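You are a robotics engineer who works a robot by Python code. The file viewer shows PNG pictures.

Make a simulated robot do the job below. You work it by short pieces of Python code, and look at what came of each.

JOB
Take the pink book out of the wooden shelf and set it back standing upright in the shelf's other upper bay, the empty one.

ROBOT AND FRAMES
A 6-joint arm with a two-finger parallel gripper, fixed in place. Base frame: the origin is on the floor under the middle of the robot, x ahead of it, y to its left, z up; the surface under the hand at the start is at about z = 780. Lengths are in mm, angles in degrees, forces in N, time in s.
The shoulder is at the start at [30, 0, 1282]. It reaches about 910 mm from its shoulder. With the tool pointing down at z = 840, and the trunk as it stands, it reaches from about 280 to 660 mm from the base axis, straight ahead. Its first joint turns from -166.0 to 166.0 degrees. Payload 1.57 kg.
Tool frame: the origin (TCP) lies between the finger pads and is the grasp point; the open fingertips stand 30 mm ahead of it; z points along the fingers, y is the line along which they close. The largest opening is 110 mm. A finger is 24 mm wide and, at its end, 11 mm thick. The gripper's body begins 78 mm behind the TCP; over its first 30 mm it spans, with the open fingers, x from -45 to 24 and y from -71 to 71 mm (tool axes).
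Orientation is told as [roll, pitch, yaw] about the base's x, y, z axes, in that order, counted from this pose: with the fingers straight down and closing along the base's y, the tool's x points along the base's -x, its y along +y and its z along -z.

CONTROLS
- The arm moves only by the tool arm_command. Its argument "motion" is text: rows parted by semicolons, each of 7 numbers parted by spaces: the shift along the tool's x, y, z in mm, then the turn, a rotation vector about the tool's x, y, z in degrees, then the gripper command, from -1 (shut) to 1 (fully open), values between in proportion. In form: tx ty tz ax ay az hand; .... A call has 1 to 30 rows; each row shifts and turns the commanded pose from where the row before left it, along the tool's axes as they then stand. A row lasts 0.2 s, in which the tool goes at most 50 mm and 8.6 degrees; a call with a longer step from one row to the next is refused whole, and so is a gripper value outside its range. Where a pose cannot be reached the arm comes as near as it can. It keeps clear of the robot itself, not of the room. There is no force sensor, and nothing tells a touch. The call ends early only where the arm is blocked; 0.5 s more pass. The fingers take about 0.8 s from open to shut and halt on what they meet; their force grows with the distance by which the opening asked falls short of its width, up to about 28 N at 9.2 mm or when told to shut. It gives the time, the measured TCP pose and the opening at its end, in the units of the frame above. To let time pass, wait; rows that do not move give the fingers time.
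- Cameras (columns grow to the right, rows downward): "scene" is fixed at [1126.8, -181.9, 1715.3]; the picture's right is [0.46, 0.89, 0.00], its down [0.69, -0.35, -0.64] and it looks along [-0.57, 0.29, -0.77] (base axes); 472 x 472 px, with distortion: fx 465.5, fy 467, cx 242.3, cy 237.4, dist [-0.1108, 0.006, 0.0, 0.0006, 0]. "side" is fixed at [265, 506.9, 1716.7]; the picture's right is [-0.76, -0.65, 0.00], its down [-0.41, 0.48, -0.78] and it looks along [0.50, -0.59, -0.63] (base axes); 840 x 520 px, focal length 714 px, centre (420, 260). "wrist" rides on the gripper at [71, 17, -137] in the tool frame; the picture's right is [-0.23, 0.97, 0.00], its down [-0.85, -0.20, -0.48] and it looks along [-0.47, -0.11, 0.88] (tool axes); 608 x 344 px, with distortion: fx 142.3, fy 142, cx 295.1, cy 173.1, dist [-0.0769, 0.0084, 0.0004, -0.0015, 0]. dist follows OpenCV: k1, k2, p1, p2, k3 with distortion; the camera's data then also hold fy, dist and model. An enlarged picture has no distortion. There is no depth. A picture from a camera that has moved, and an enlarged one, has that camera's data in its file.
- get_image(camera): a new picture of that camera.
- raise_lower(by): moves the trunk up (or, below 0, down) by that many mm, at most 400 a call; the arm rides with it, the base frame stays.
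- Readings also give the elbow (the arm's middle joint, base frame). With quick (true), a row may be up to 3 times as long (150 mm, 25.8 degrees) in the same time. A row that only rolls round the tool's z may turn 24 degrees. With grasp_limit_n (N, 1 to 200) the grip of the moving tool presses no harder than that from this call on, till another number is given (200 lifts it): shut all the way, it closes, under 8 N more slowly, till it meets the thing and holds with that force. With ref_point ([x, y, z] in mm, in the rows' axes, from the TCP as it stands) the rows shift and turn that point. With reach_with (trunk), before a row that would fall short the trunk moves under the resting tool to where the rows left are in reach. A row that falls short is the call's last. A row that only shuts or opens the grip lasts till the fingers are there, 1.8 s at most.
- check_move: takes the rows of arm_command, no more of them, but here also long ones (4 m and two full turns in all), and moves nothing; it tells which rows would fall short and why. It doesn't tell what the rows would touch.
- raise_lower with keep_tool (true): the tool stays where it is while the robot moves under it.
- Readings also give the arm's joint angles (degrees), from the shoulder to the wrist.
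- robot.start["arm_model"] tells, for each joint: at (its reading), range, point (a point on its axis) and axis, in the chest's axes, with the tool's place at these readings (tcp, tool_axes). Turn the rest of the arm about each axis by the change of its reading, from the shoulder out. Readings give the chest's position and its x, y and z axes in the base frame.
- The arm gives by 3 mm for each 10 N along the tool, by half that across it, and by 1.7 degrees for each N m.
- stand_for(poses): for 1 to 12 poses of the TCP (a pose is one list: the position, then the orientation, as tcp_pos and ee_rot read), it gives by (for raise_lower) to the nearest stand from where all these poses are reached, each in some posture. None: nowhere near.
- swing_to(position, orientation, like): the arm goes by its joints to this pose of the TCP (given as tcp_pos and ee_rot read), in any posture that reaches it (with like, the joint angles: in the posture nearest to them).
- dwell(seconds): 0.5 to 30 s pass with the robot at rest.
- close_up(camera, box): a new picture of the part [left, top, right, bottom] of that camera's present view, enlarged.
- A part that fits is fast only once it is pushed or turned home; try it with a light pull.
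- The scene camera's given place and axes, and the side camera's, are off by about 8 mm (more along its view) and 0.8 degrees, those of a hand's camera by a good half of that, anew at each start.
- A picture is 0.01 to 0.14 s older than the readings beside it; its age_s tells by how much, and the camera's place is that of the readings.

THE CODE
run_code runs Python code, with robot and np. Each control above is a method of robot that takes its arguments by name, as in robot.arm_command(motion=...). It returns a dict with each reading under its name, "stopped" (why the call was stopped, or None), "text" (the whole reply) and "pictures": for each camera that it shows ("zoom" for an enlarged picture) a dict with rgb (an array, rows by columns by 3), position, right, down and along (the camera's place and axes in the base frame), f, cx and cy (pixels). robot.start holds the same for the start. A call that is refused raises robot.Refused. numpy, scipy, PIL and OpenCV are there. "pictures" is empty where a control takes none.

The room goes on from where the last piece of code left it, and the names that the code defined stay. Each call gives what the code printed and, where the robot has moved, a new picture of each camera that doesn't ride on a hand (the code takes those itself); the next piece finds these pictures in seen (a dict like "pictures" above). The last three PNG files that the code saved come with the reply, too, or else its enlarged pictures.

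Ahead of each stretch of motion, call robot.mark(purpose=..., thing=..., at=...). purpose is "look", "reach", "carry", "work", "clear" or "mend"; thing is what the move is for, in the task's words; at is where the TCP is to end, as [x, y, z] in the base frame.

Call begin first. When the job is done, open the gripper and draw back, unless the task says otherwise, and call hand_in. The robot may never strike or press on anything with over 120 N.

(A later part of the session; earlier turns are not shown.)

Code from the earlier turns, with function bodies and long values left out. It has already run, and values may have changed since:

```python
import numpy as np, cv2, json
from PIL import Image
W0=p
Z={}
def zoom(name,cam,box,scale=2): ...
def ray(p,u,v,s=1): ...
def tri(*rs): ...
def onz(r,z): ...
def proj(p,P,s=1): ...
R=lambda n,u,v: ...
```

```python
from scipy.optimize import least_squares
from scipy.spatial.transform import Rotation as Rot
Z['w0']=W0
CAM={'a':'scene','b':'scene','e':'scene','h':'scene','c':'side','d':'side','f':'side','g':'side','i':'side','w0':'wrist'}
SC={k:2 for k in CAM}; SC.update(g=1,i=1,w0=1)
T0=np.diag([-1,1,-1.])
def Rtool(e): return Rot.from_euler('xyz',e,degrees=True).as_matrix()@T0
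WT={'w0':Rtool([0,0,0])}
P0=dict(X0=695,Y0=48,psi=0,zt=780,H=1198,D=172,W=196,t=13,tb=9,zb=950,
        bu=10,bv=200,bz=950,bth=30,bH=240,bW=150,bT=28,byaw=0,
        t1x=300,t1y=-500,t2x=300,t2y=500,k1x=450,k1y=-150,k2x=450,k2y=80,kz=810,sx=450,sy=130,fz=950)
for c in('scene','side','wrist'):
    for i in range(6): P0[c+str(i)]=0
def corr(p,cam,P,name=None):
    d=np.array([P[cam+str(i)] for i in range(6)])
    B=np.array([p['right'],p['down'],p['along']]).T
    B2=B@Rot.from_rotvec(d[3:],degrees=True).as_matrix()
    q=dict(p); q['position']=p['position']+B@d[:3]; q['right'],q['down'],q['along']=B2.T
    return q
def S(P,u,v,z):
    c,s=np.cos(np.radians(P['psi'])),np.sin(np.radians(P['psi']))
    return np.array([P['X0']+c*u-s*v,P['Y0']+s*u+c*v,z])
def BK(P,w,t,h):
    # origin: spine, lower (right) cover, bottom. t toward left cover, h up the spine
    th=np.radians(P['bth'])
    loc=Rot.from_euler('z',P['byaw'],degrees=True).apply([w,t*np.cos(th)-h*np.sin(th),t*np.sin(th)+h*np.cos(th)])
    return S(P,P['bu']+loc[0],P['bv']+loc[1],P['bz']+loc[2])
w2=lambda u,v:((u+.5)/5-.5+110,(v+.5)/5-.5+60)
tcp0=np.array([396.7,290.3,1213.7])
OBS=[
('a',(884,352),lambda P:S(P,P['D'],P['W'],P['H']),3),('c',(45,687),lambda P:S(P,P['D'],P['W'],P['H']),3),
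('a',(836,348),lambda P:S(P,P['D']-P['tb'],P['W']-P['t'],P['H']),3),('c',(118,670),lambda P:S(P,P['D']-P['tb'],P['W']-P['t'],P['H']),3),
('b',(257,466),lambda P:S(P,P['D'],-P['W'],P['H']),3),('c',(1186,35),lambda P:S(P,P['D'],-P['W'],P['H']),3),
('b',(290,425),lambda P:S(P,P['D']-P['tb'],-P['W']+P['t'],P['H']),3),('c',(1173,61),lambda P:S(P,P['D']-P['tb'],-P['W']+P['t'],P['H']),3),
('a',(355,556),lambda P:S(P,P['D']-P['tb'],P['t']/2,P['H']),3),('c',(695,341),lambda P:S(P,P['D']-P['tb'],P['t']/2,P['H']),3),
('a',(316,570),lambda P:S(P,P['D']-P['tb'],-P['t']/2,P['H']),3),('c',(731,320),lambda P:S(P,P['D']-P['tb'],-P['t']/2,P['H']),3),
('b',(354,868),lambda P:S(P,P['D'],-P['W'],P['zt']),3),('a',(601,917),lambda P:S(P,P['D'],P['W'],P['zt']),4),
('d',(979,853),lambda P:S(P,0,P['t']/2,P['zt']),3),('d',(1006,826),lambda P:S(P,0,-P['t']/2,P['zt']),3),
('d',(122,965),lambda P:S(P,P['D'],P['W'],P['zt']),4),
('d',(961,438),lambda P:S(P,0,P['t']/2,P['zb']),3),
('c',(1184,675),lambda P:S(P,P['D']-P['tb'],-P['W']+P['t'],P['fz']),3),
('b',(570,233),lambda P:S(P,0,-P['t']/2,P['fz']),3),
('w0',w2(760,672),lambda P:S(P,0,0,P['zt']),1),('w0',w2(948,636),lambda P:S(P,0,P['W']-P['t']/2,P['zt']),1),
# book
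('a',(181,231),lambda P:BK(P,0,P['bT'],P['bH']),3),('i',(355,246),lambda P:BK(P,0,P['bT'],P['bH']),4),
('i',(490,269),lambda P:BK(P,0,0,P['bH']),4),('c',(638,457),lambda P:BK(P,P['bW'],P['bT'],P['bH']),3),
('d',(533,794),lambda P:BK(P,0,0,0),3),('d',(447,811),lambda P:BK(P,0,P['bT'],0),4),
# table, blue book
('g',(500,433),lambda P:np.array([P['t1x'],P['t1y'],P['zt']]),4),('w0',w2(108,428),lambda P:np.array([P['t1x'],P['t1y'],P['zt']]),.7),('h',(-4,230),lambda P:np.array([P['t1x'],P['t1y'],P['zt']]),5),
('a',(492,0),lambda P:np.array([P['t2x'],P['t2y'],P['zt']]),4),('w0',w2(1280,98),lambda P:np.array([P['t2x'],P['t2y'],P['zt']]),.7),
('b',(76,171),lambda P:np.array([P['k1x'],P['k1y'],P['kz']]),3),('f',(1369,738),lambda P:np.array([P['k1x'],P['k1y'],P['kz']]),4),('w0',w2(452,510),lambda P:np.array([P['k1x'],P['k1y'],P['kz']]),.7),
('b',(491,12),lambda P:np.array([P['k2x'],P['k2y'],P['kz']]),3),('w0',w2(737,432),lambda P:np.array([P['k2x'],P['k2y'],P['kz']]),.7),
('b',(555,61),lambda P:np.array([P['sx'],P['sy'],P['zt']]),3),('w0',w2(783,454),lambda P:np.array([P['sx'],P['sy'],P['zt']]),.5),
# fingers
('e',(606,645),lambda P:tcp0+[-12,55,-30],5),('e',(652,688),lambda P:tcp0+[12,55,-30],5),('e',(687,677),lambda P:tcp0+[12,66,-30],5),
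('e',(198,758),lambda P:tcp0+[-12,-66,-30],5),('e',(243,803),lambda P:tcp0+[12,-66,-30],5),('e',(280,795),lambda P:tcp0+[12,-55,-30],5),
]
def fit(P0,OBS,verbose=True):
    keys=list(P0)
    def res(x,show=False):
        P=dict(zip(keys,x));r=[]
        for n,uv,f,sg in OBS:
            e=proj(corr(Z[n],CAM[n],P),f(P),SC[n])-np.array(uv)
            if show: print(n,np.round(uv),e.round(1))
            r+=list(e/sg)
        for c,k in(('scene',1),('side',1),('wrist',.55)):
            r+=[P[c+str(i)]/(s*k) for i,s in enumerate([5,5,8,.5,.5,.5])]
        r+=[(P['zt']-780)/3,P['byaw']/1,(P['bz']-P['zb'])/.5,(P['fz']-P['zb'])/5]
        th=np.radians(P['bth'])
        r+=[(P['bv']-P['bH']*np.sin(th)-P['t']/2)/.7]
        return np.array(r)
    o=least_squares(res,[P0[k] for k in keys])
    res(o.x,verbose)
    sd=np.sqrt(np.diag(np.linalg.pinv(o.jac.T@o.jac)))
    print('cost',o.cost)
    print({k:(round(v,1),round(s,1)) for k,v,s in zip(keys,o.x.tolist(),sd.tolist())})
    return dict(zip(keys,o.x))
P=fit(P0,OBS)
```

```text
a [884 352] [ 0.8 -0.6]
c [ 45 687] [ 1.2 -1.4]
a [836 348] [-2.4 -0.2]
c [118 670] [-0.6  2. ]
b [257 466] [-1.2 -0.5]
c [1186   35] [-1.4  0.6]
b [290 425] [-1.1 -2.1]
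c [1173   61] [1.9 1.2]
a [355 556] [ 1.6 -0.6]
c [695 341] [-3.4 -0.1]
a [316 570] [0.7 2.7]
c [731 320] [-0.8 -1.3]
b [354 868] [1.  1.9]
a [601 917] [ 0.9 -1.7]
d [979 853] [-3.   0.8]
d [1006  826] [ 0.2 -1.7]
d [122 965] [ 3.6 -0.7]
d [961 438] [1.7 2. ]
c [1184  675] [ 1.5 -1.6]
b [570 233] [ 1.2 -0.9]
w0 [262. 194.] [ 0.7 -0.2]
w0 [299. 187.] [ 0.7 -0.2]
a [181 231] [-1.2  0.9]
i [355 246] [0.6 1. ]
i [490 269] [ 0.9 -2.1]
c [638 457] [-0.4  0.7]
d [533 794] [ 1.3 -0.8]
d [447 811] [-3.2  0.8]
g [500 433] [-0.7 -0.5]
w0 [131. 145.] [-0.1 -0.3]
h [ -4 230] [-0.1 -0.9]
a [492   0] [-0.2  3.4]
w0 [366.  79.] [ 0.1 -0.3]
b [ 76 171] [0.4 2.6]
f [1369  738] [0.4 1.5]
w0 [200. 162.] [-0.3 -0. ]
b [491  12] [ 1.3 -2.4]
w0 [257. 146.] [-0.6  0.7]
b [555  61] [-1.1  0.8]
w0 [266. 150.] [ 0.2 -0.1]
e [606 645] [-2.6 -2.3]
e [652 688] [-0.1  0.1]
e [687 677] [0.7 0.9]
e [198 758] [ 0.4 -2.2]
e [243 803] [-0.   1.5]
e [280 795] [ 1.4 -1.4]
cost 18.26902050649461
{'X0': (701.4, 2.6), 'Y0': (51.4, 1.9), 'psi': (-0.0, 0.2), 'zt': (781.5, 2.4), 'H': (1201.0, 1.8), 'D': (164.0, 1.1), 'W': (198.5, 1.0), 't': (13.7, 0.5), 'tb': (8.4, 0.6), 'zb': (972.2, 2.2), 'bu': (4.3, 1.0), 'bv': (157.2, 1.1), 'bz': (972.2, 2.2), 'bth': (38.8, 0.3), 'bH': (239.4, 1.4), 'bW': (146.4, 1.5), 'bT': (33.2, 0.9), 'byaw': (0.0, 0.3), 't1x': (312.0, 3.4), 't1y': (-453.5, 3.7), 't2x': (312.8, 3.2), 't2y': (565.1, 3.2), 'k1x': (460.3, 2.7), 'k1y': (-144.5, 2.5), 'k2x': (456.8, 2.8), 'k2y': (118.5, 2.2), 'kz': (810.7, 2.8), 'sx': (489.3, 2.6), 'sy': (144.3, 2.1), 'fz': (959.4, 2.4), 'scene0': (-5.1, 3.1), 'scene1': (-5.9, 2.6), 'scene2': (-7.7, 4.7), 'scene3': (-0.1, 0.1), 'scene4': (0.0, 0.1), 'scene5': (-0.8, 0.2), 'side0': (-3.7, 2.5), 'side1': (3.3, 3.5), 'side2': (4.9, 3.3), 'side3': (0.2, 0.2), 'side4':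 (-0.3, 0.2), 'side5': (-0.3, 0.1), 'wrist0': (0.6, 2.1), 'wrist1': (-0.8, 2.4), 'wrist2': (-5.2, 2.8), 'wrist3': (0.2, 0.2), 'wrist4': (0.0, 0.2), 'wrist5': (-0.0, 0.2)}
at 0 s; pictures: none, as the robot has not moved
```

```python
import inspect
def fit(P0,OBS,verbose=True,book=True):
    keys=list(P0)
    def res(x,show=False):
        P=dict(zip(keys,x));r=[]
        for n,uv,f,sg in OBS:
            e=proj(corr(Z[n],CAM[n],P),f(P),SC[n])-np.array(uv)
            if show: print(n,np.round(uv),e.round(1))
            r+=list(e/sg)
        for c,k in(('scene',1),('side',1),('wrist',.55)):
            r+=[P[c+str(i)]/(s*k) for i,s in enumerate([5,5,8,.5,.5,.5])]
        r+=[(P['zt']-780)/3,P['byaw']/1,(P['bz']-P['zb'])/.5]
        th=np.radians(P['bth'])
        r+=[(P['bv']-P['bH']*np.sin(th)-P['t']/2)/.7]
        return np.array(r)
    o=least_squares(res,[P0[k] for k in keys])
    res(o.x,verbose)
    sd=np.sqrt(np.diag(np.linalg.pinv(o.jac.T@o.jac)))
    print('cost',o.cost)
    print({k:(round(v,1),round(s,1)) for k,v,s in zip(keys,o.x.tolist(),sd.tolist())})
    return dict(zip(keys,o.x))
OBS.append(('d',(1000,436),lambda P:S(P,0,-P['t']/2-P['dv'],P['fz']),6))
P['dv']=5
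OBS.pop(); P.pop('dv')
P=fit(P,OBS,False)
print('book centre',BK(P,P['bW']/2,P['bT']/2,P['bH']/2))
AM=robot.start['arm_model']
J=[0,1,3,4,5,6]
at=np.array(AM['at'])[J];rng=np.array(AM['range'])[J];pts=np.array(AM['point'])[J];axs=np.array(AM['axis'])[J]
axs/=np.linalg.norm(axs,axis=1)[:,None]
def fk(q,chest=np.array([0.2,0,1282.2]),full=False):
    Rm=np.eye(3);t=np.zeros(3);out=[]
    for i in range(6):
        out.append(Rm@pts[i]+t+chest)
        r=Rot.from_rotvec(axs[i]*(q[i]-at[i]),degrees=True).as_matrix()
        t=t+Rm@(pts[i]-r@pts[i]);Rm=Rm@r
    p=Rm@np.array(AM['tcp'])+t+chest;Rr=Rm@np.array(AM['tool_axes']).T
    return (p,Rr,out) if full else (p,Rr)
def ik(p,Rr,q0):
    def r(q):
        a,b=fk(q);return np.r_[a-p,Rot.from_matrix(b.T@Rr).as_rotvec()*300]
    o=least_squares(r,q0);return o.x,o.cost
def Rg(th,pitch=0,flip=False):
    th=np.radians(th);y=np.array([0,np.cos(th),np.sin(th)]);up=np.array([0,-np.sin(th),np.cos(th)])
    z=np.array([1,0,0])*np.cos(np.radians(pitch))-up*np.sin(np.radians(pitch))
    if flip:y=-y
    return np.array([np.cross(y,z),y,z]).T
from scipy.spatial.transform import Slerp
def trace(path,q):
    for i,(p,Rr) in enumerate(path):
        q,c=ik(p,Rr,q);print(i,p.round(),q.round(),round(c,2))
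    return q
def seg(p0,R0,p1,R1,n):
    sl=Slerp([0,1],Rot.from_matrix([R0,R1]))
    return [(np.array(p0)+(np.array(p1)-p0)*k/n,sl(k/n).as_matrix()) for k in range(1,n+1)]
for flip in(False,True):
    print(flip)
    pre=np.array([620,146.5,1076.])
    path=seg(tcp0,T0,pre,Rg(38.8,0,flip),12)+[(np.array([765,146.5,1076.]),Rg(38.8,0,flip)),(np.array([590,146.5,1100.]),Rg(0,0,flip)),(np.array([590,-45,1100.]),Rg(0,0,flip)),(np.array([765,-45,1080.]),Rg(0,0,flip))]
    trace(path,at.copy())
```

```text
cost 14.477463706189011
{'X0': (700.9, 2.6), 'Y0': (51.5, 1.9), 'psi': (-0.0, 0.2), 'zt': (781.3, 2.4), 'H': (1200.9, 1.8), 'D': (164.3, 1.1), 'W': (198.5, 1.0), 't': (13.7, 0.5), 'tb': (8.3, 0.6), 'zb': (972.9, 2.2), 'bu': (4.2, 1.0), 'bv': (157.4, 1.1), 'bz': (972.9, 2.2), 'bth': (38.9, 0.3), 'bH': (239.0, 1.4), 'bW': (146.1, 1.5), 'bT': (33.2, 0.9), 'byaw': (0.2, 0.4), 't1x': (311.7, 3.4), 't1y': (-453.5, 3.7), 't2x': (312.6, 3.2), 't2y': (565.2, 3.2), 'k1x': (460.0, 2.7), 'k1y': (-144.5, 2.5), 'k2x': (456.6, 2.8), 'k2y': (118.5, 2.2), 'kz': (810.5, 2.8), 'sx': (489.0, 2.6), 'sy': (144.4, 2.1), 'fz': (958.2, 2.4), 'scene0': (-4.9, 3.1), 'scene1': (-6.0, 2.6), 'scene2': (-7.5, 4.7), 'scene3': (-0.1, 0.1), 'scene4': (-0.0, 0.1), 'scene5': (-0.8, 0.2), 'side0': (-4.0, 2.5), 'side1': (2.5, 3.5), 'side2': (5.1, 3.3), 'side3': (0.2, 0.2), 'side4': (-0.2, 0.2), 'side5': (-0.3, 0.1), 'wrist0': (0.6, 2.1), 'wrist1': (-0.9, 2.4), 'wrist2': (-5.2, 2.8), 'wrist3': (0.2, 0.2), 'wrist4': (0.0, 0.2), 'wrist5': (-0.0, 0.2)}
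book centre [ 778.40775692  146.9138635  1076.29897895]
False
0 [ 415.  278. 1202.] [-37.  22. 102. -19.  58.  26.] 0.0
1 [ 434.  266. 1191.] [-36.  20. 108. -19.  44.  35.] 0.0
2 [ 453.  254. 1179.] [-35.  19. 114. -25.  30.  49.] 0.0
3 [ 471.  242. 1168.] [-33.  20. 119. -44.  18.  75.] 0.0
4 [ 490.  230. 1156.] [ -32.   22.  124. -102.   14.  137.] 0.0
5 [ 508.  218. 1145.] [ -31.   25.  127. -144.   24.  175.] 0.0
6 [ 527.  206. 1133.] [ -30.   30.  129. -161.   39.  186.] 0.0
7 [ 546.  194. 1122.] [ -28.   36.  129. -170.   55.  189.] 0.0
8 [ 564.  182. 1110.] [ -27.   43.  128. -177.   70.  189.] 0.0
9 [ 583.  170. 1099.] [ -26.   50.  124. -183.   84.  188.] 0.0
10 [ 601.  158. 1087.] [ -24.   58.  119. -187.   96.  186.] 0.0
11 [ 620.  146. 1076.] [ -23.   66.  112. -191.  107.  184.] 0.0
12 [ 765.  146. 1076.] [ -17.   74.   80. -183.   76.  189.] 0.0
13 [ 590.  146. 1100.] [ -25.   61.  120. -191.  111.  145.] 0.0
14 [ 590.  -45. 1100.] [   8.   61.  125. -228.  118.  139.] 0.0
15 [ 765.  -45. 1080.] [   5.   71.   86. -208.   79.  160.] 0.0
True
0 [ 415.  278. 1202.] [-40.  28.  92. -31.  74.  16.] 0.0
1 [ 434.  266. 1191.] [-42.  31.  91. -41.  76.  13.] 0.0
2 [ 453.  254. 1179.] [-44.  34.  91. -52.  76.  12.] 0.0
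3 [ 471.  242. 1168.] [-45.  37.  93. -62.  75.  11.] 0.0
4 [ 490.  230. 1156.] [-46.  39.  96. -73.  73.  13.] 0.0
5 [ 508.  218. 1145.] [-46.  42.  99. -86.  72.  15.] 0.0
6 [ 527.  206. 1133.] [ -46.   45.  103. -100.   73.   19.] 0.0
7 [ 546.  194. 1122.] [ -44.   48.  107. -116.   76.   22.] 0.0
8 [ 564.  182. 1110.] [ -41.   52.  111. -133.   81.   23.] 0.0
9 [ 583.  170. 1099.] [ -36.   57.  113. -152.   90.   20.] 0.0
10 [ 601.  158. 1087.] [ -30.   61.  113. -171.   99.   14.] 0.0
11 [ 620.  146. 1076.] [ -23.   66.  112. -191.  107.    4.] 0.0
12 [ 765.  146. 1076.] [ -17.   74.   80. -183.   76.    9.] 0.0
13 [ 590.  146. 1100.] [ -25.   61.  120. -191.  111.  -35.] 0.0
14 [ 590.  -45. 1100.] [   8.   61.  125. -228.  118.  -41.] 0.0
15 [ 765.  -45. 1080.] [   5.   71.   86. -208.   79.  -20.] 0.0
at 0 s; pictures: none, as the robot has not moved
```

```python
for flip in(False,True):
    print(flip)
    pre=np.array([620,146.5,1076.])
    path=[(pre,Rg(38.8,0,flip)),(np.array([765,146.5,1076.]),Rg(38.8,0,flip)),(np.array([590,146.5,1100.]),Rg(0,0,flip)),(np.array([590,-45,1100.]),Rg(0,0,flip)),(np.array([765,-45,1080.]),Rg(0,0,flip)),(np.array([620,-45,1080.]),Rg(0,0,flip))]
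    trace(path,np.array([-23,66,112,60,-107,70-180*flip]))
qpre,_=ik(pre,Rg(38.8),np.array([-23,66,112,60,-107,70]))
for s in np.linspace(0,1,11):
    p,Rr,o=fk(at+(qpre-at)*s,full=True);print(round(s,1),p.round(),Rr[:,2].round(2),'wrist',o[4].round(),'elbow',o[2].round())
def eul(Rm): return Rot.from_matrix(Rm@T0.T).as_euler('xyz',degrees=True)
print(eul(Rg(38.8)))
```

```text
False
0 [ 620.  146. 1076.] [ -23.   66.  112.   57. -107.   72.] 0.0
1 [ 765.  146. 1076.] [-17.  74.  80.  40. -76.  52.] 0.0
2 [ 590.  146. 1100.] [ -25.   61.  120.   61. -111.   36.] 0.0
3 [ 590.  -45. 1100.] [   8.   61.  125.   32. -118.   39.] 0.0
4 [ 765.  -45. 1080.] [  5.  71.  86.  17. -79.  25.] 0.0
5 [ 620.  -45. 1080.] [   7.   64.  118.   29. -113.   37.] 0.0
True
0 [ 620.  146. 1076.] [ -23.   66.  112.   57. -107. -108.] 0.0
1 [ 765.  146. 1076.] [ -17.   74.   80.   40.  -76. -128.] 0.0
2 [ 590.  146. 1100.] [ -25.   61.  120.   61. -111. -144.] 0.0
3 [ 590.  -45. 1100.] [   8.   61.  125.   32. -118. -141.] 0.0
4 [ 765.  -45. 1080.] [   5.   71.   86.   17.  -79. -155.] 0.0
5 [ 620.  -45. 1080.] [   7.   64.  118.   29. -113. -143.] 0.0
0.0 [ 397.  290. 1214.] [ 0.  0. -1.] wrist [ 397.  290. 1457.] elbow [ 166.  108. 1580.]
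0.1 [ 436.  312. 1174.] [ 0.11  0.11 -0.99] wrist [ 410.  284. 1414.] elbow [ 186.  117. 1567.]
0.2 [ 476.  328. 1141.] [ 0.23  0.22 -0.95] wrist [ 420.  276. 1372.] elbow [ 206.  124. 1552.]
0.3 [ 516.  335. 1115.] [ 0.37  0.29 -0.88] wrist [ 427.  265. 1330.] elbow [ 225.  130. 1536.]
0.4 [ 554.  330. 1095.] [ 0.51  0.32 -0.8 ] wrist [ 430.  251. 1289.] elbow [ 243.  134. 1519.]
0.5 [ 588.  312. 1081.] [ 0.65  0.31 -0.69] wrist [ 430.  236. 1249.] elbow [ 261.  136. 1500.]
0.6 [ 615.  284. 1072.] [ 0.78  0.26 -0.57] wrist [ 426.  220. 1210.] elbow [ 277.  137. 1480.]
0.7 [ 633.  248. 1069.] [ 0.88  0.19 -0.43] wrist [ 418.  202. 1173.] elbow [ 293.  137. 1459.]
0.8 [ 639.  210. 1069.] [ 0.95  0.1  -0.29] wrist [ 408.  184. 1138.] elbow [ 307.  135. 1437.]
0.9 [ 634.  174. 1072.] [ 0.99  0.04 -0.14] wrist [ 394.  165. 1106.] elbow [ 320.  132. 1414.]
1.0 [ 620.  147. 1076.] [ 1.  0. -0.] wrist [ 377.  146. 1076.] elbow [ 332.  127. 1391.]
[ 90.  -51.2 -90. ]
at 0 s; pictures: none, as the robot has not moved
```

```python
robot.mark(purpose='reach',thing='pink book',at=[620,147,1076])
r=robot.swing_to(position=[620,146.8,1076.3],orientation=[float(x) for x in eul(Rg(38.9))],like=[-23,66,0,112,57,-107,72])
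print(r['text'])
W1=robot.get_image(camera='wrist')['pictures']['wrist'];print({a:b for a,b in W1.items() if a!='rgb'})
Image.fromarray(W1['rgb']).resize((1824,1032),Image.LANCZOS).save('w.png')
```

```text
t: 3.3
tcp_pos: [619.7, 145.7, 1075.1]
ee_rot: [89.4, -51.1, -89.4]
width: 109.9
joint angles: [-22.8, 65.2, 0.0, 112.5, 56.3, -106.0, 71.6]
elbow: [330.9, 128.8, 1392.6]
trunk travel left (down, up): [-275.0, 315.0]
chest position: [1.3, 0.3, 1282.2]
chest axes: [[1.0, 0.0, 0.0], [0.0, 1.0, -0.0001], [0.0, 0.0001, 1.0]]
{'position': array([ 481.7,  202.6, 1030.8]), 'right': array([0.0026, 0.6149, 0.7886]), 'down': array([-0.473 , -0.694 ,  0.5428]), 'along': array([ 0.8811, -0.3744,  0.289 ]), 'f': 142.3, 'cx': 295.1, 'cy': 173.1, 'fy': 142.0, 'dist': array([-0.0769,  0.0084,  0.0004, -0.0015,  0.    ]), 'model': 'radial', 'age_s': 0.038}
at 3 s; pictures: scene, side, w.png
```

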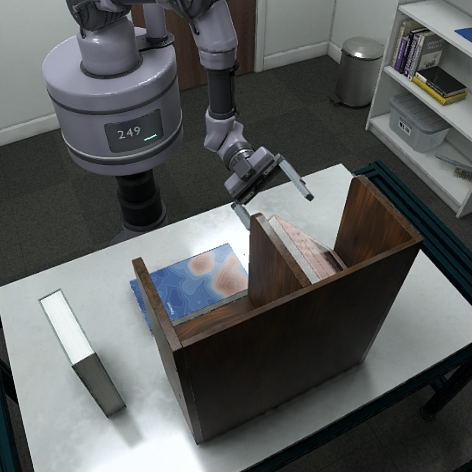

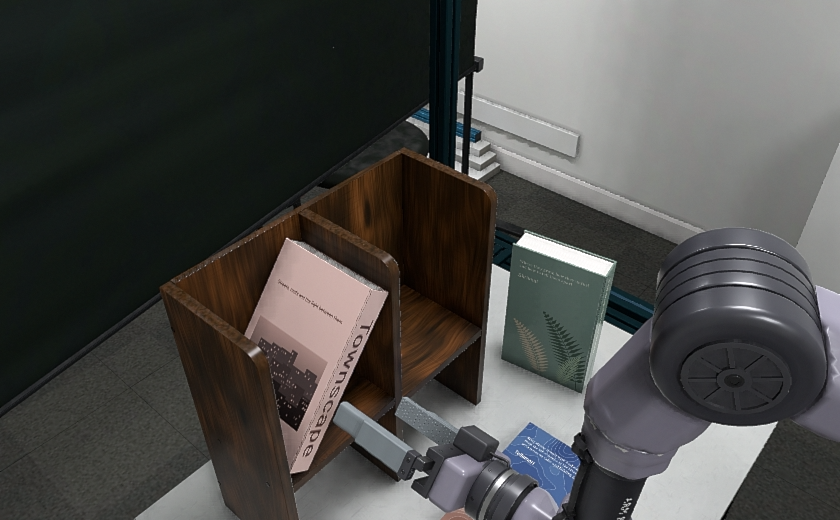

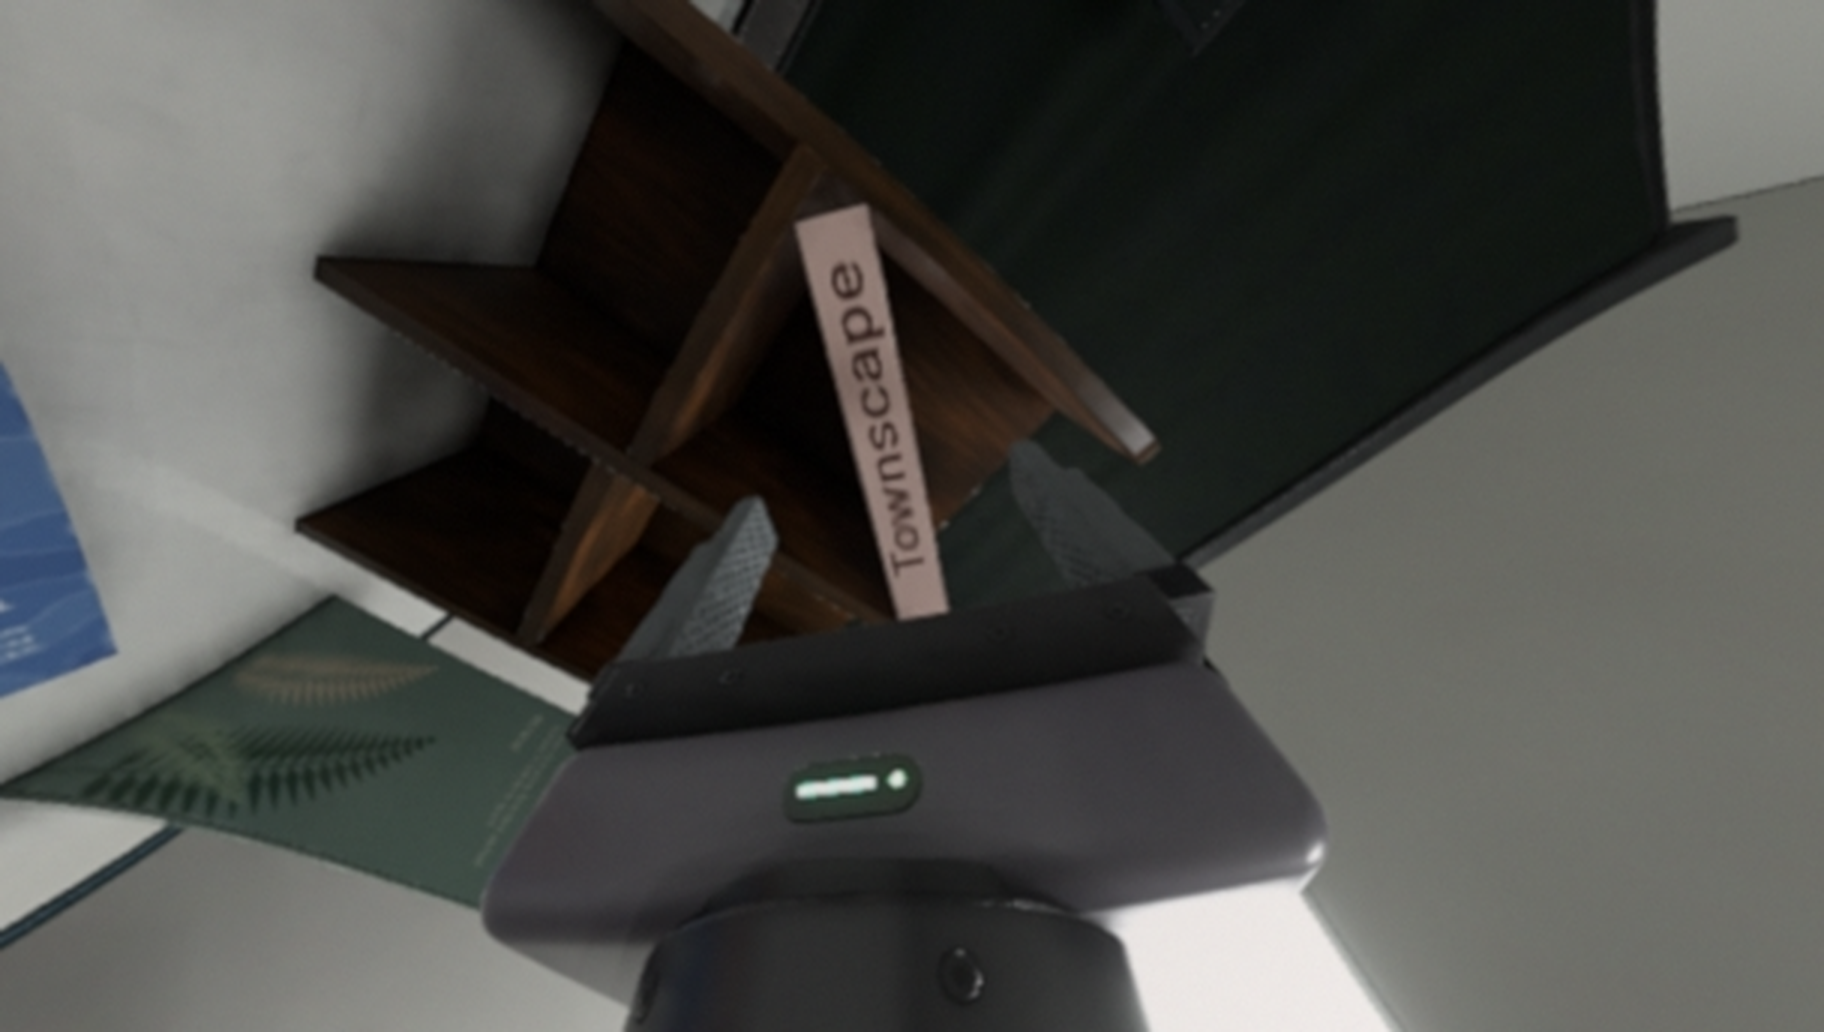

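```python
zoom('j','side',[310,300,510,424],2)
zoom('k','scene',[215,130,335,250],2)
CAM.update(j='side',k='scene',w1='wrist');SC.update(j=2,k=2,w1=3);Z['w1']=W1
tcp1=np.array(r['tcp_pos']);R1=Rtool(r['ee_rot'])
for n in 'jk':
  for y in (-55,55,-66,66):
    for x in (-12,12):
      print(n,x,y,proj(corr(Z[n],CAM[n],P),tcp1+R1@[x,y,30],2).round(1))
def draw(n,lines,fn,base=None):
    s=SC[n];im=cv2.resize(Z[n]['rgb'],None,fx=s,fy=s,interpolation=cv2.INTER_CUBIC)
    im=(255*(im/255.)**0.7).astype(np.uint8).copy()
    c=corr(Z[n],CAM[n],P)
    for a,b in lines:
        q=np.array([proj(c,a+(b-a)*t,s) for t in np.linspace(0,1,12)])
        cv2.polylines(im,[np.round(q*8).astype(np.int32)],False,(0,255,0),1,cv2.LINE_AA,3)
    Image.fromarray(im).save(fn)
def shelf_lines(P):
    L=[];W,t=P['W'],P['t']
    for v in(-W,-W+t,-t/2,t/2,W-t,W): L.append((S(P,0,v,P['zt']),S(P,0,v,P['H'])))
    L.append((S(P,0,t/2,P['zb']),S(P,0,W-t,P['zb'])))
    L.append((S(P,0,-t/2,P['fz']),S(P,0,-W+t,P['fz'])))
    L.append((S(P,0,-W+t,P['fz']),S(P,P['D']-P['tb'],-W+t,P['fz'])))
    return L
def book_lines(P):
    c=[BK(P,0,0,0),BK(P,0,P['bT'],0),BK(P,0,P['bT'],P['bH']),BK(P,0,0,P['bH'])]
    return [(c[i],c[(i+1)%4]) for i in range(4)]
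draw('w1',shelf_lines(P)+book_lines(P),'o.png')
```

```text
j {'f': 2995.6, 'cx': 461.9, 'cy': -167.7} (520, 840, 3)
k {'f': 1814.1, 'cx': 107.1, 'cy': 422.1} (472, 472, 3)
j -12 -55 [792.5 807.7]
j 12 -55 [724.4 956.4]
j -12 55 [332.9 844.5]
j 12 55 [ 258.2 1011.4]
j -12 -66 [833.  804.4]
j 12 -66 [765.5 951.5]
j -12 66 [280.7 848.7]
j 12 66 [ 205.2 1017.6]
k -12 -55 [355.2 853.3]
k 12 -55 [406.2 880. ]
k -12 55 [692.5 540.1]
k 12 55 [737.8 574.5]
k -12 -66 [322.7 883.5]
k 12 -66 [374.2 909.4]
k -12 66 [727.5 507.6]
k 12 66 [772.2 542.9]
at 3 s; pictures: j.png, k.png, o.png
```

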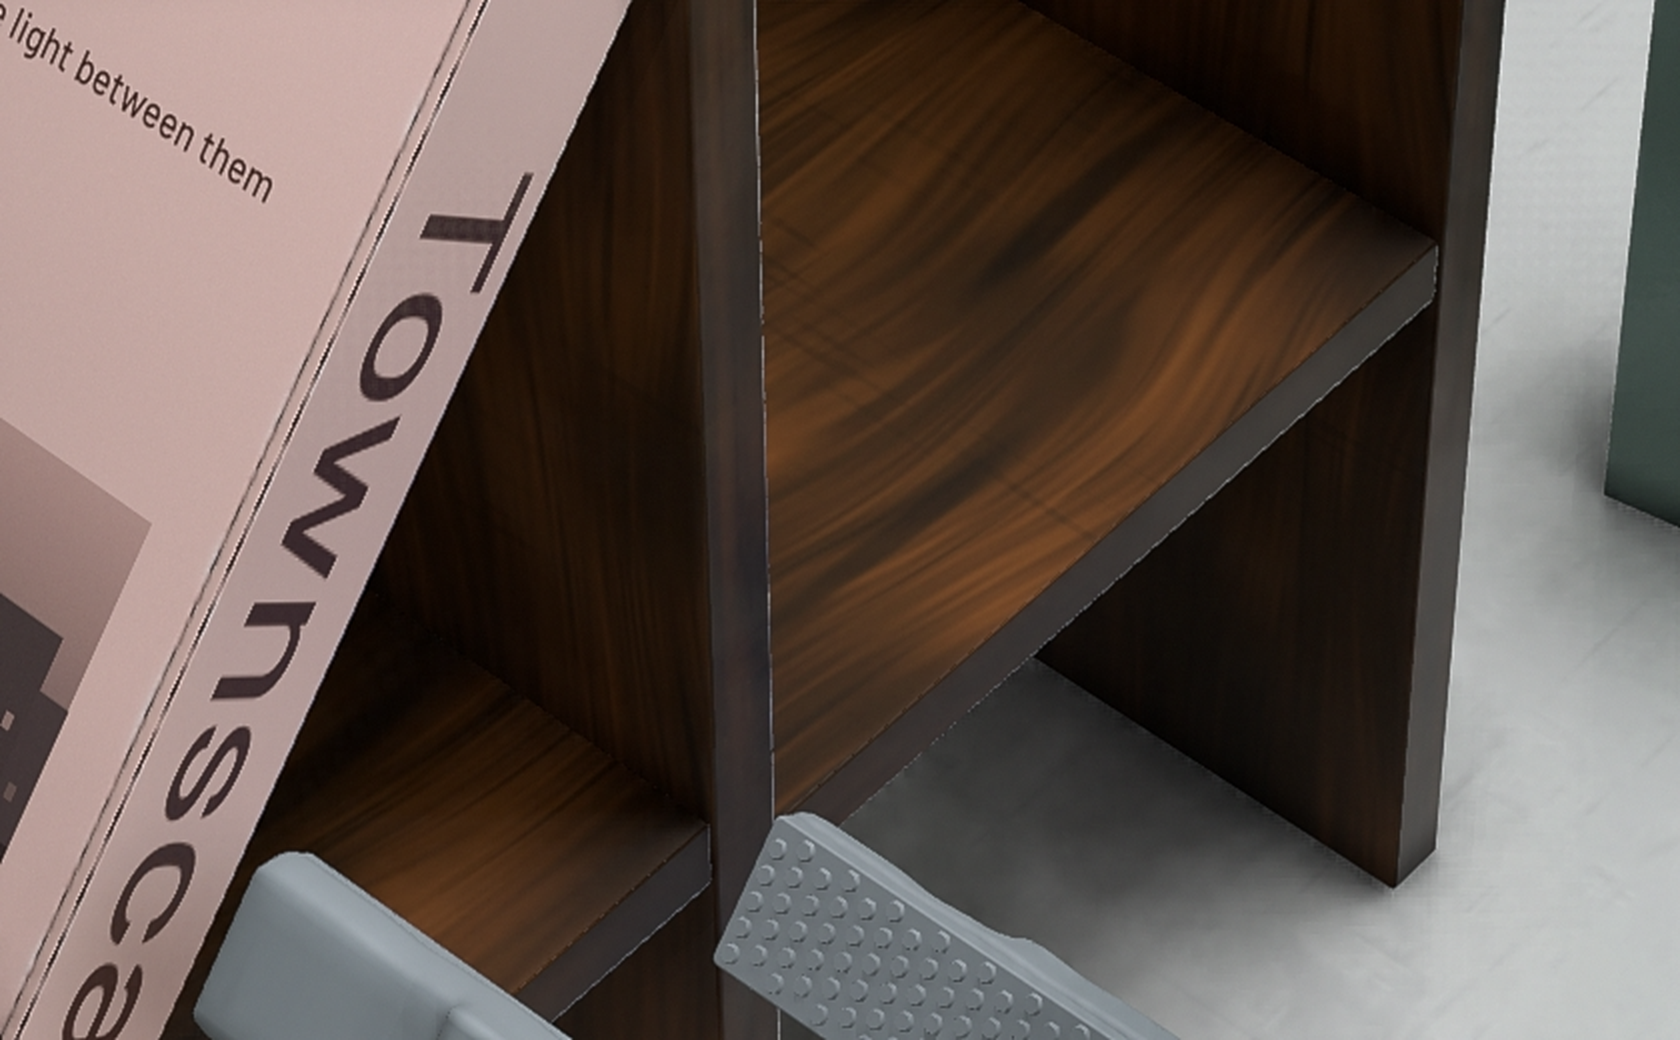

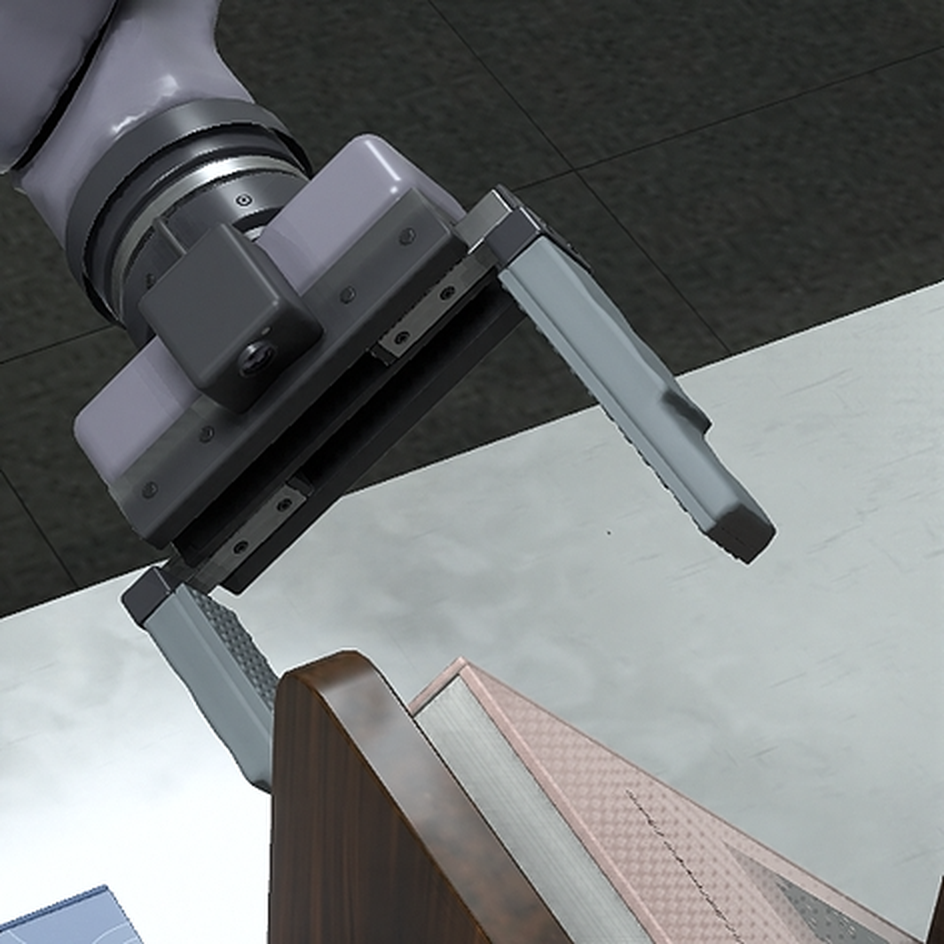

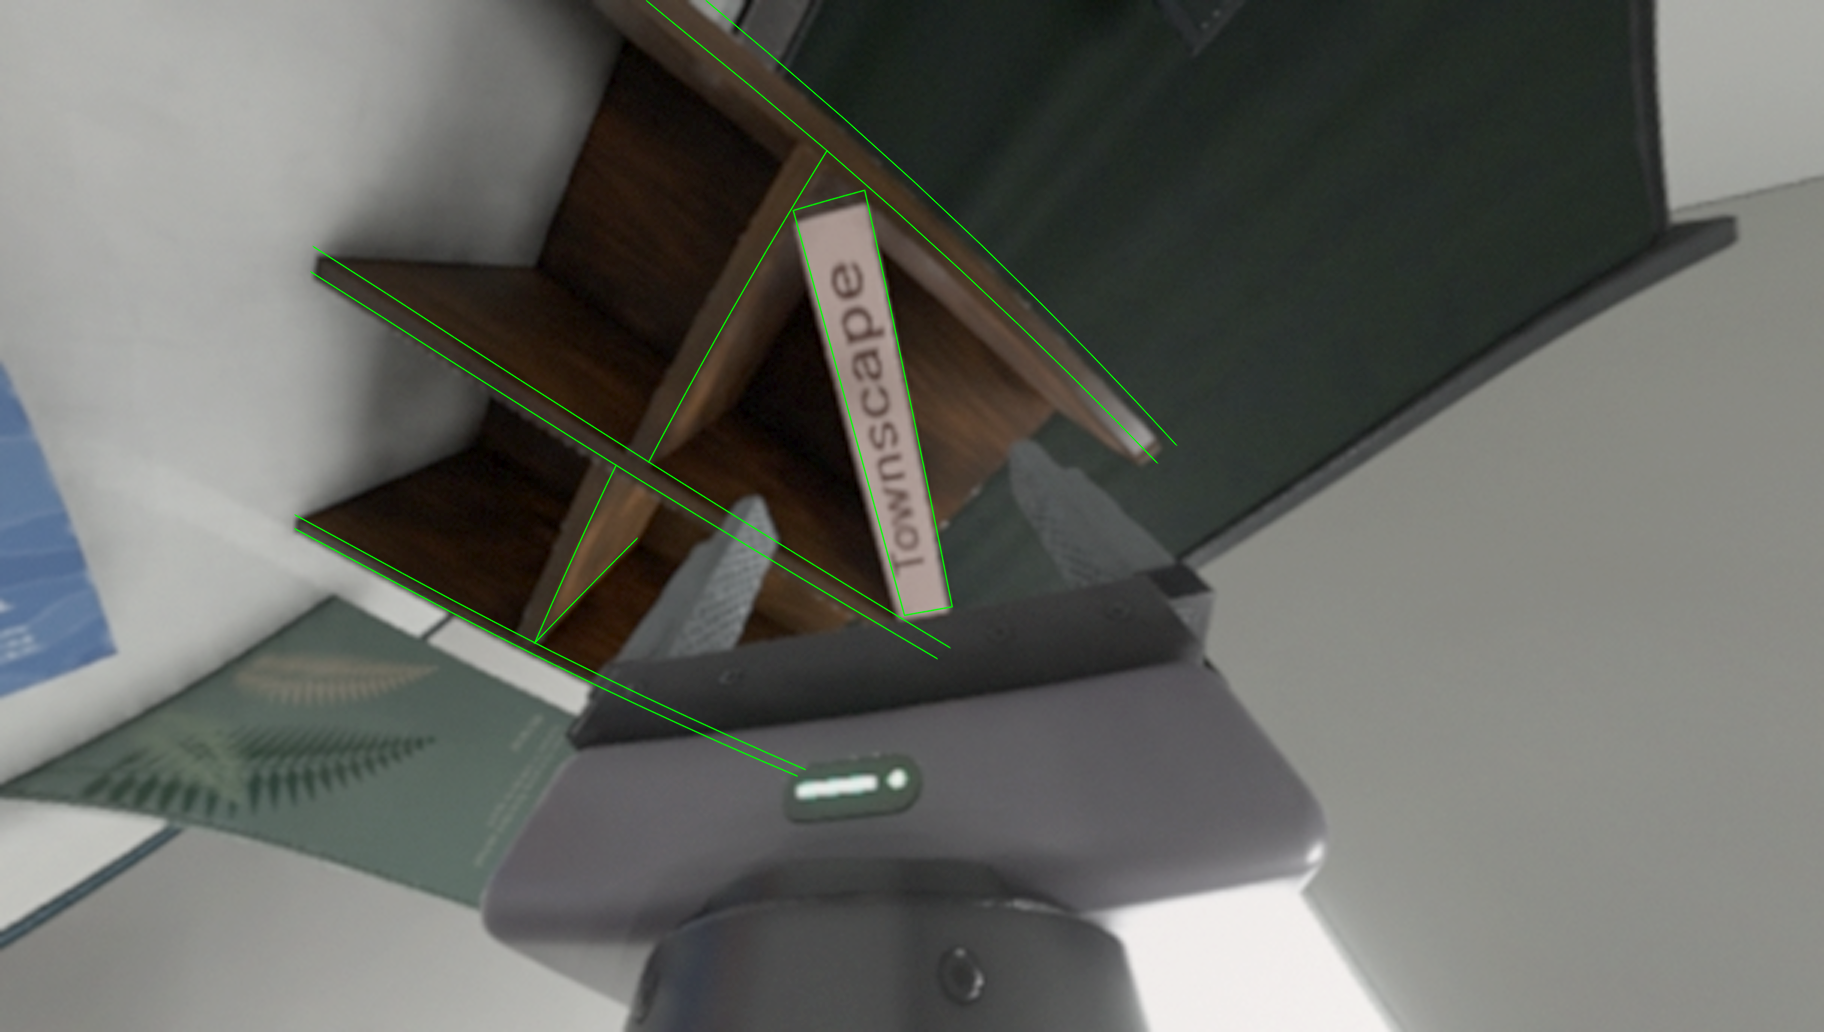

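```python
P['ui']=1.5
OBS=[o for o in OBS if not (o[0]=='d' and o[1]==(961,438)) and not (o[0]=='b' and o[1]==(570,233))]
F=lambda x,y:(lambda P:tcp1+R1@[x,y,30])
OBS+=[('d',(961,438),lambda P:S(P,P['ui'],P['t']/2,P['zb']),3),('b',(570,233),lambda P:S(P,P['ui'],-P['t']/2,P['fz']),3),
('j',(709,824),lambda P:S(P,P['ui'],P['t']/2,P['zb']),4),
('j',(1437,244),lambda P:S(P,P['ui'],-P['W']+P['t'],P['fz']),4),
('j',(1395,889),lambda P:S(P,0,-P['W']+P['t'],P['zt']),4),('j',(1435,848),lambda P:S(P,0,-P['W'],P['zt']),4),
('j',(779,813),F(-12,-55),6),('j',(713,962),F(12,-55),6),('j',(262,857),F(-12,66),7),('j',(190,1020),F(12,66),7),('j',(312,852),F(-12,55),8),
('k',(703,531),F(-12,55),5),('k',(748,566),F(12,55),5),('k',(779,532),F(12,66),5),('k',(737,499),F(-12,66),5),
('w1',(795,224),lambda P:BK(P,0,0,0),2),('w1',(867,204),lambda P:BK(P,0,P['bT'],0),2),
('w1',(319,256),lambda P:S(P,0,P['t']/2,P['zt']),2.5),('w1',(313,276),lambda P:S(P,0,-P['t']/2,P['zt']),2.5),
('w1',(296,524),lambda P:S(P,0,-P['W']+P['t']/2,P['zt']),2.5),
('w1',(538,267),lambda P:S(P,P['D']-P['tb'],P['t']/2,P['zt']),3),
('w1',(1056,408),lambda P:S(P,P['D']-P['tb'],P['W']-P['t'],P['H']),3),
('w1',(899,619),lambda P:BK(P,0,0,P['bH']),4),('w1',(949,610),lambda P:BK(P,0,P['bT'],P['bH']),4),
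]
P=fit(P,OBS,True)
print('book centre',BK(P,P['bW']/2,P['bT']/2,P['bH']/2))
draw('w1',shelf_lines(P)+book_lines(P),'o.png')
```

```text
a [884 352] [-0.3 -1.5]
c [ 45 687] [ 0.7 -0.8]
a [836 348] [-2.9 -0.6]
c [118 670] [-1.9  2.4]
b [257 466] [-1.1 -1.3]
c [1186   35] [-0.7  0.7]
b [290 425] [-1.  -2.1]
c [1173   61] [2.1 1.1]
a [355 556] [ 1.4 -0.8]
c [695 341] [-3.9  0. ]
a [316 570] [0.7 2.5]
c [731 320] [-1.5 -1.1]
b [354 868] [1.7 2.9]
a [601 917] [ 1.8 -1.6]
d [979 853] [-1.2  1.3]
d [1006  826] [ 1.9 -1. ]
d [122 965] [ 2.1 -3.4]
c [1184  675] [ 1.1 -1.2]
w0 [262. 194.] [ 0.3 -0.2]
w0 [299. 187.] [0.2 0. ]
a [181 231] [-1.9 -0.1]
i [355 246] [0.3 0.8]
i [490 269] [ 1.6 -1.5]
c [638 457] [-1.1  1.8]
d [533 794] [ 1.3 -2.3]
d [447 811] [-4.2 -0.6]
g [500 433] [-0.7 -0.4]
w0 [131. 145.] [-0.1 -0.8]
h [ -4 230] [-0.   2.1]
a [492   0] [-2.2  0.1]
w0 [366.  79.] [0.3 0.2]
b [ 76 171] [0.5 3. ]
f [1369  738] [0.5 1.5]
w0 [200. 162.] [-0.2 -0.1]
b [491  12] [ 1. -3.]
w0 [257. 146.] [-0.5  0.8]
b [555  61] [-1.4  0.1]
w0 [266. 150.] [0.3 0. ]
e [606 645] [-1.8 -3.6]
e [652 688] [ 1.  -1.6]
e [687 677] [ 1.5 -0.8]
e [198 758] [ 3.6 -2.8]
e [243 803] [3.4 0.5]
e [280 795] [ 4.6 -2.5]
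d [961 438] [ 0.5 -0.9]
b [570 233] [1.4 0.7]
j [709 824] [ 1.5 -2.4]
j [1437  244] [0.9 0.9]
j [1395  889] [-1.8  1.5]
j [1435  848] [0.  1.7]
j [779 813] [-0.9 -0.1]
j [713 962] [-2.8 -0.3]
j [262 857] [ 3.8 -1. ]
j [ 190 1020] [0.5 5.1]
j [312 852] [ 6.1 -0.4]
k [703 531] [-2.9  2.9]
k [748 566] [-3.   2.3]
k [779 532] [0.2 4.5]
k [737 499] [-2.1  2.3]
w1 [795 224] [-0.6 -1.3]
w1 [867 204] [-1.  -0.8]
w1 [319 256] [-0.9 -1.5]
w1 [313 276] [2.3 3.1]
w1 [296 524] [0.  1.7]
w1 [538 267] [-1.8 -0.2]
w1 [1056  408] [ 0.4 -1.5]
w1 [899 619] [ 2.5 -0.6]
w1 [949 610] [0.4 0.1]
cost 25.155286736092727
{'X0': (699.9, 1.0), 'Y0': (48.6, 0.7), 'psi': (-0.2, 0.1), 'zt': (780.0, 1.4), 'H': (1199.8, 0.8), 'D': (165.6, 1.0), 'W': (199.0, 0.7), 't': (13.6, 0.4), 'tb': (8.2, 0.6), 'zb': (971.8, 1.0), 'bu': (4.7, 1.0), 'bv': (157.6, 0.8), 'bz': (972.1, 1.0), 'bth': (39.1, 0.2), 'bH': (239.1, 1.1), 'bW': (146.1, 1.4), 'bT': (33.9, 0.7), 'byaw': (0.3, 0.3), 't1x': (308.9, 1.8), 't1y': (-456.2, 2.5), 't2x': (309.4, 2.3), 't2y': (566.7, 2.4), 'k1x': (458.3, 1.2), 'k1y': (-146.7, 1.7), 'k2x': (455.1, 2.0), 'k2y': (117.0, 1.8), 'kz': (809.6, 2.1), 'sx': (487.5, 1.8), 'sy': (143.0, 1.6), 'fz': (957.1, 1.2), 'scene0': (-9.2, 1.7), 'scene1': (-3.0, 1.7), 'scene2': (-9.8, 2.6), 'scene3': (-0.0, 0.1), 'scene4': (0.1, 0.1), 'scene5': (-0.5, 0.1), 'side0': (-3.7, 1.9), 'side1': (1.5, 1.9), 'side2': (5.3, 2.7), 'side3': (0.1, 0.1), 'side4': (-0.1, 0.1), 'side5': (-0.2, 0.1), 'wrist0': (-1.7, 1.3), 'wrist1': (-2.6, 1.3), 'wrist2': (-8.8, 1.2), 'wrist3': (0.2, 0.2), 'wrist4': (0.2, 0.1), 'wrist5': (-0.2, 0.1), 'ui': (1.3, 0.8)}
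book centre [ 778.3853181   144.05659537 1075.51133994]
at 3 s; pictures: o.png
```

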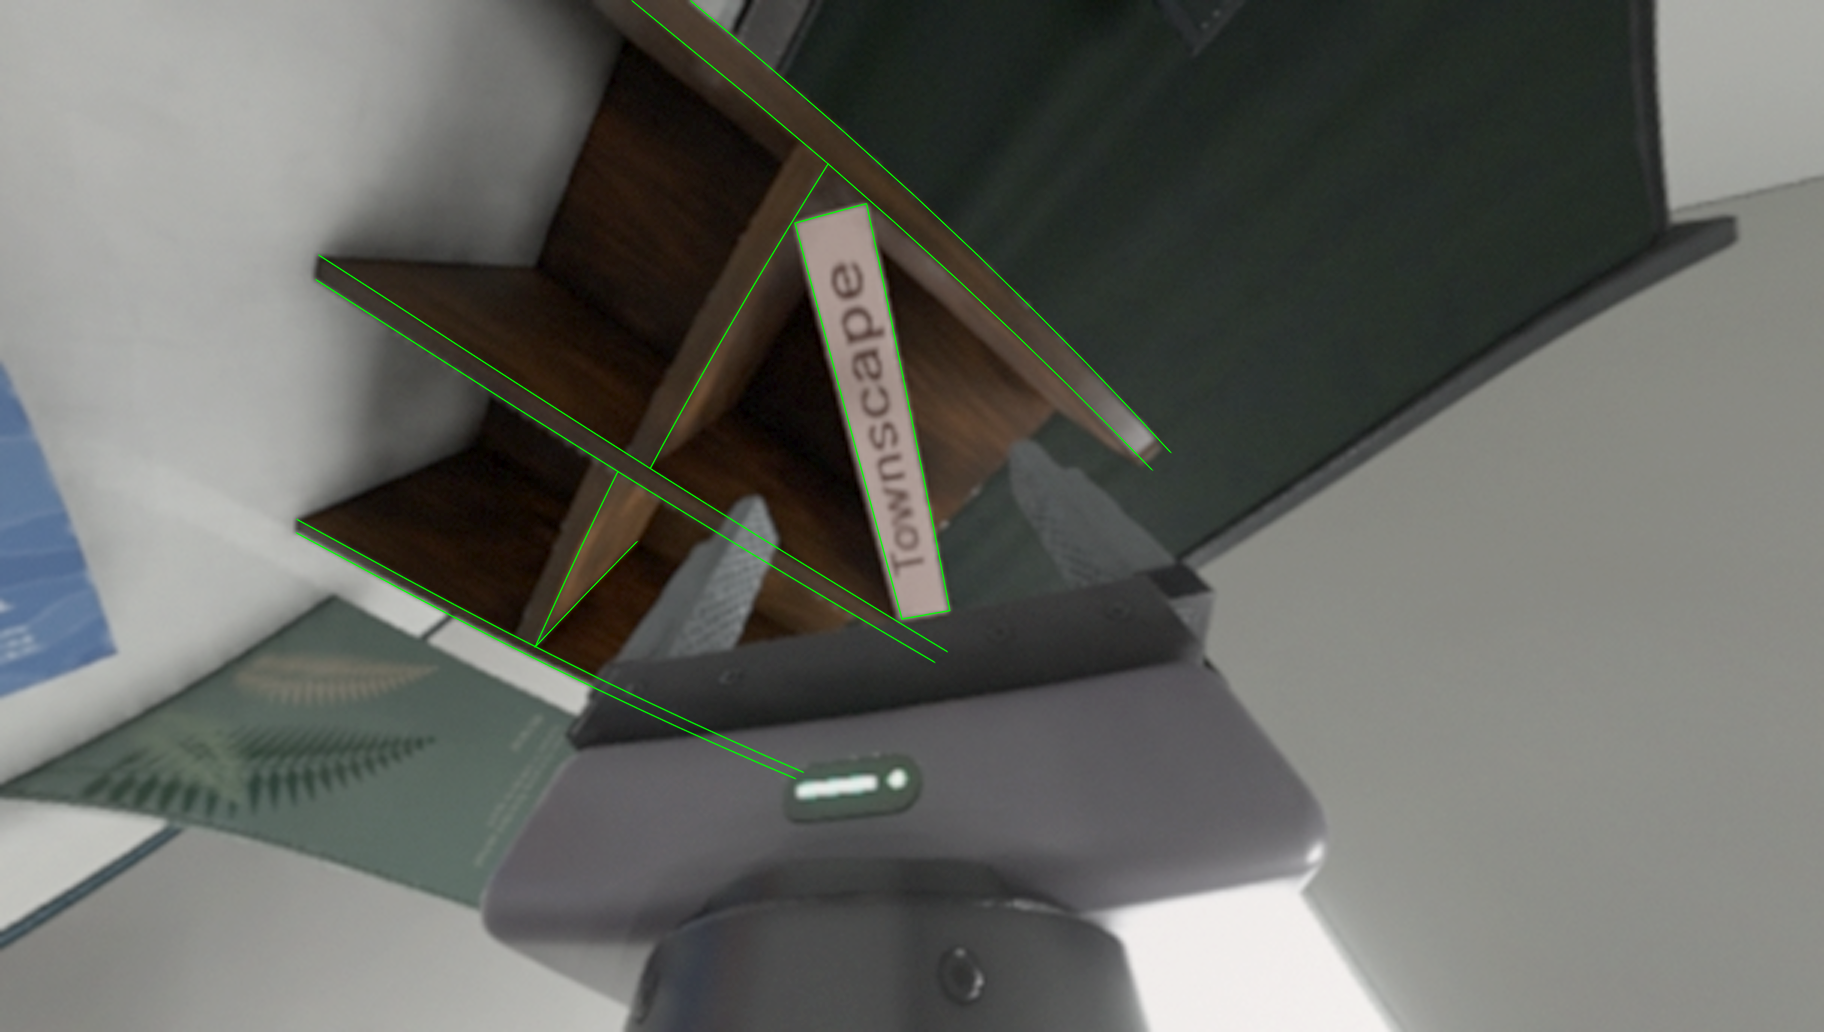

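```python
CMD=[np.array([620,146.8,1076.3]),Rg(38.9)]
def rows(path,grips,start=None):
    p,Rr=start or CMD;out=[]
    for (p2,R2),g in zip(path,grips):
        d=Rr.T@(p2-p);a=Rot.from_matrix(Rr.T@R2).as_rotvec(degrees=True)
        out.append(' '.join('%.3f'%x for x in [*d,*a,g]));p,Rr=p2,R2
    return '; '.join(out)
def go(path,grips,**k):
    global CMD
    r=robot.arm_command(motion=rows(path,grips),**k)
    CMD=[path[-1][0],path[-1][1]]
    print(r['text']);print('stopped',r['stopped'])
    print('err',(np.array(r['tcp_pos'])-CMD[0]).round(1),Rot.from_matrix(Rtool(r['ee_rot'])@CMD[1].T).as_rotvec(degrees=True).round(2))
    return r
gw=lambda w:2*w/110-1
G=np.array([770,144.3,1075.7])
fr=[.15,.38,.61,.8,.93,1]
path=[(np.array([620+150*f,*(CMD[0][1:]+(G[1:]-CMD[0][1:])*min(1,f*2))]),Rg(39.1)) for f in fr]
grips=[gw(w) for w in(95,80,68,62,62,62)]
print(robot.check_move(motion=rows(path,grips))['text'])
robot.mark(purpose='reach',thing='pink book',at=G.tolist())
r=go(path,grips)
W2=robot.get_image(camera='wrist')['pictures']['wrist']
Z['w2']=W2;CAM['w2']='wrist';SC['w2']=3
draw('w2',book_lines(P),'o.png')
zoom('l','side',[230,280,490,441],2)
```

```text
every row is in reach
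t: 4.9
tcp_pos: [769.5, 143.9, 1075.6]
ee_rot: [89.9, -50.8, -90.1]
width: 61.7
joint angles: [-16.3, 74.0, 0.0, 78.9, 39.6, -75.5, 52.0]
elbow: [357.8, 94.2, 1344.2]
joints allow a turn about the tool's z of: [120.0, -220.0]
trunk travel left (down, up): [-275.0, 315.0]
chest position: [1.3, 0.3, 1282.2]
chest axes: [[1.0, 0.0, 0.0001], [0.0, 1.0, -0.0001], [-0.0001, 0.0001, 1.0]]
stopped None
err [-0.5 -0.4 -0.1] [ 0.1   0.06 -0.18]
l {'f': 2307.2, 'cx': 613.8, 'cy': -64.6} (520, 840, 3)
at 5 s; pictures: scene, side, o.png, l.png
```

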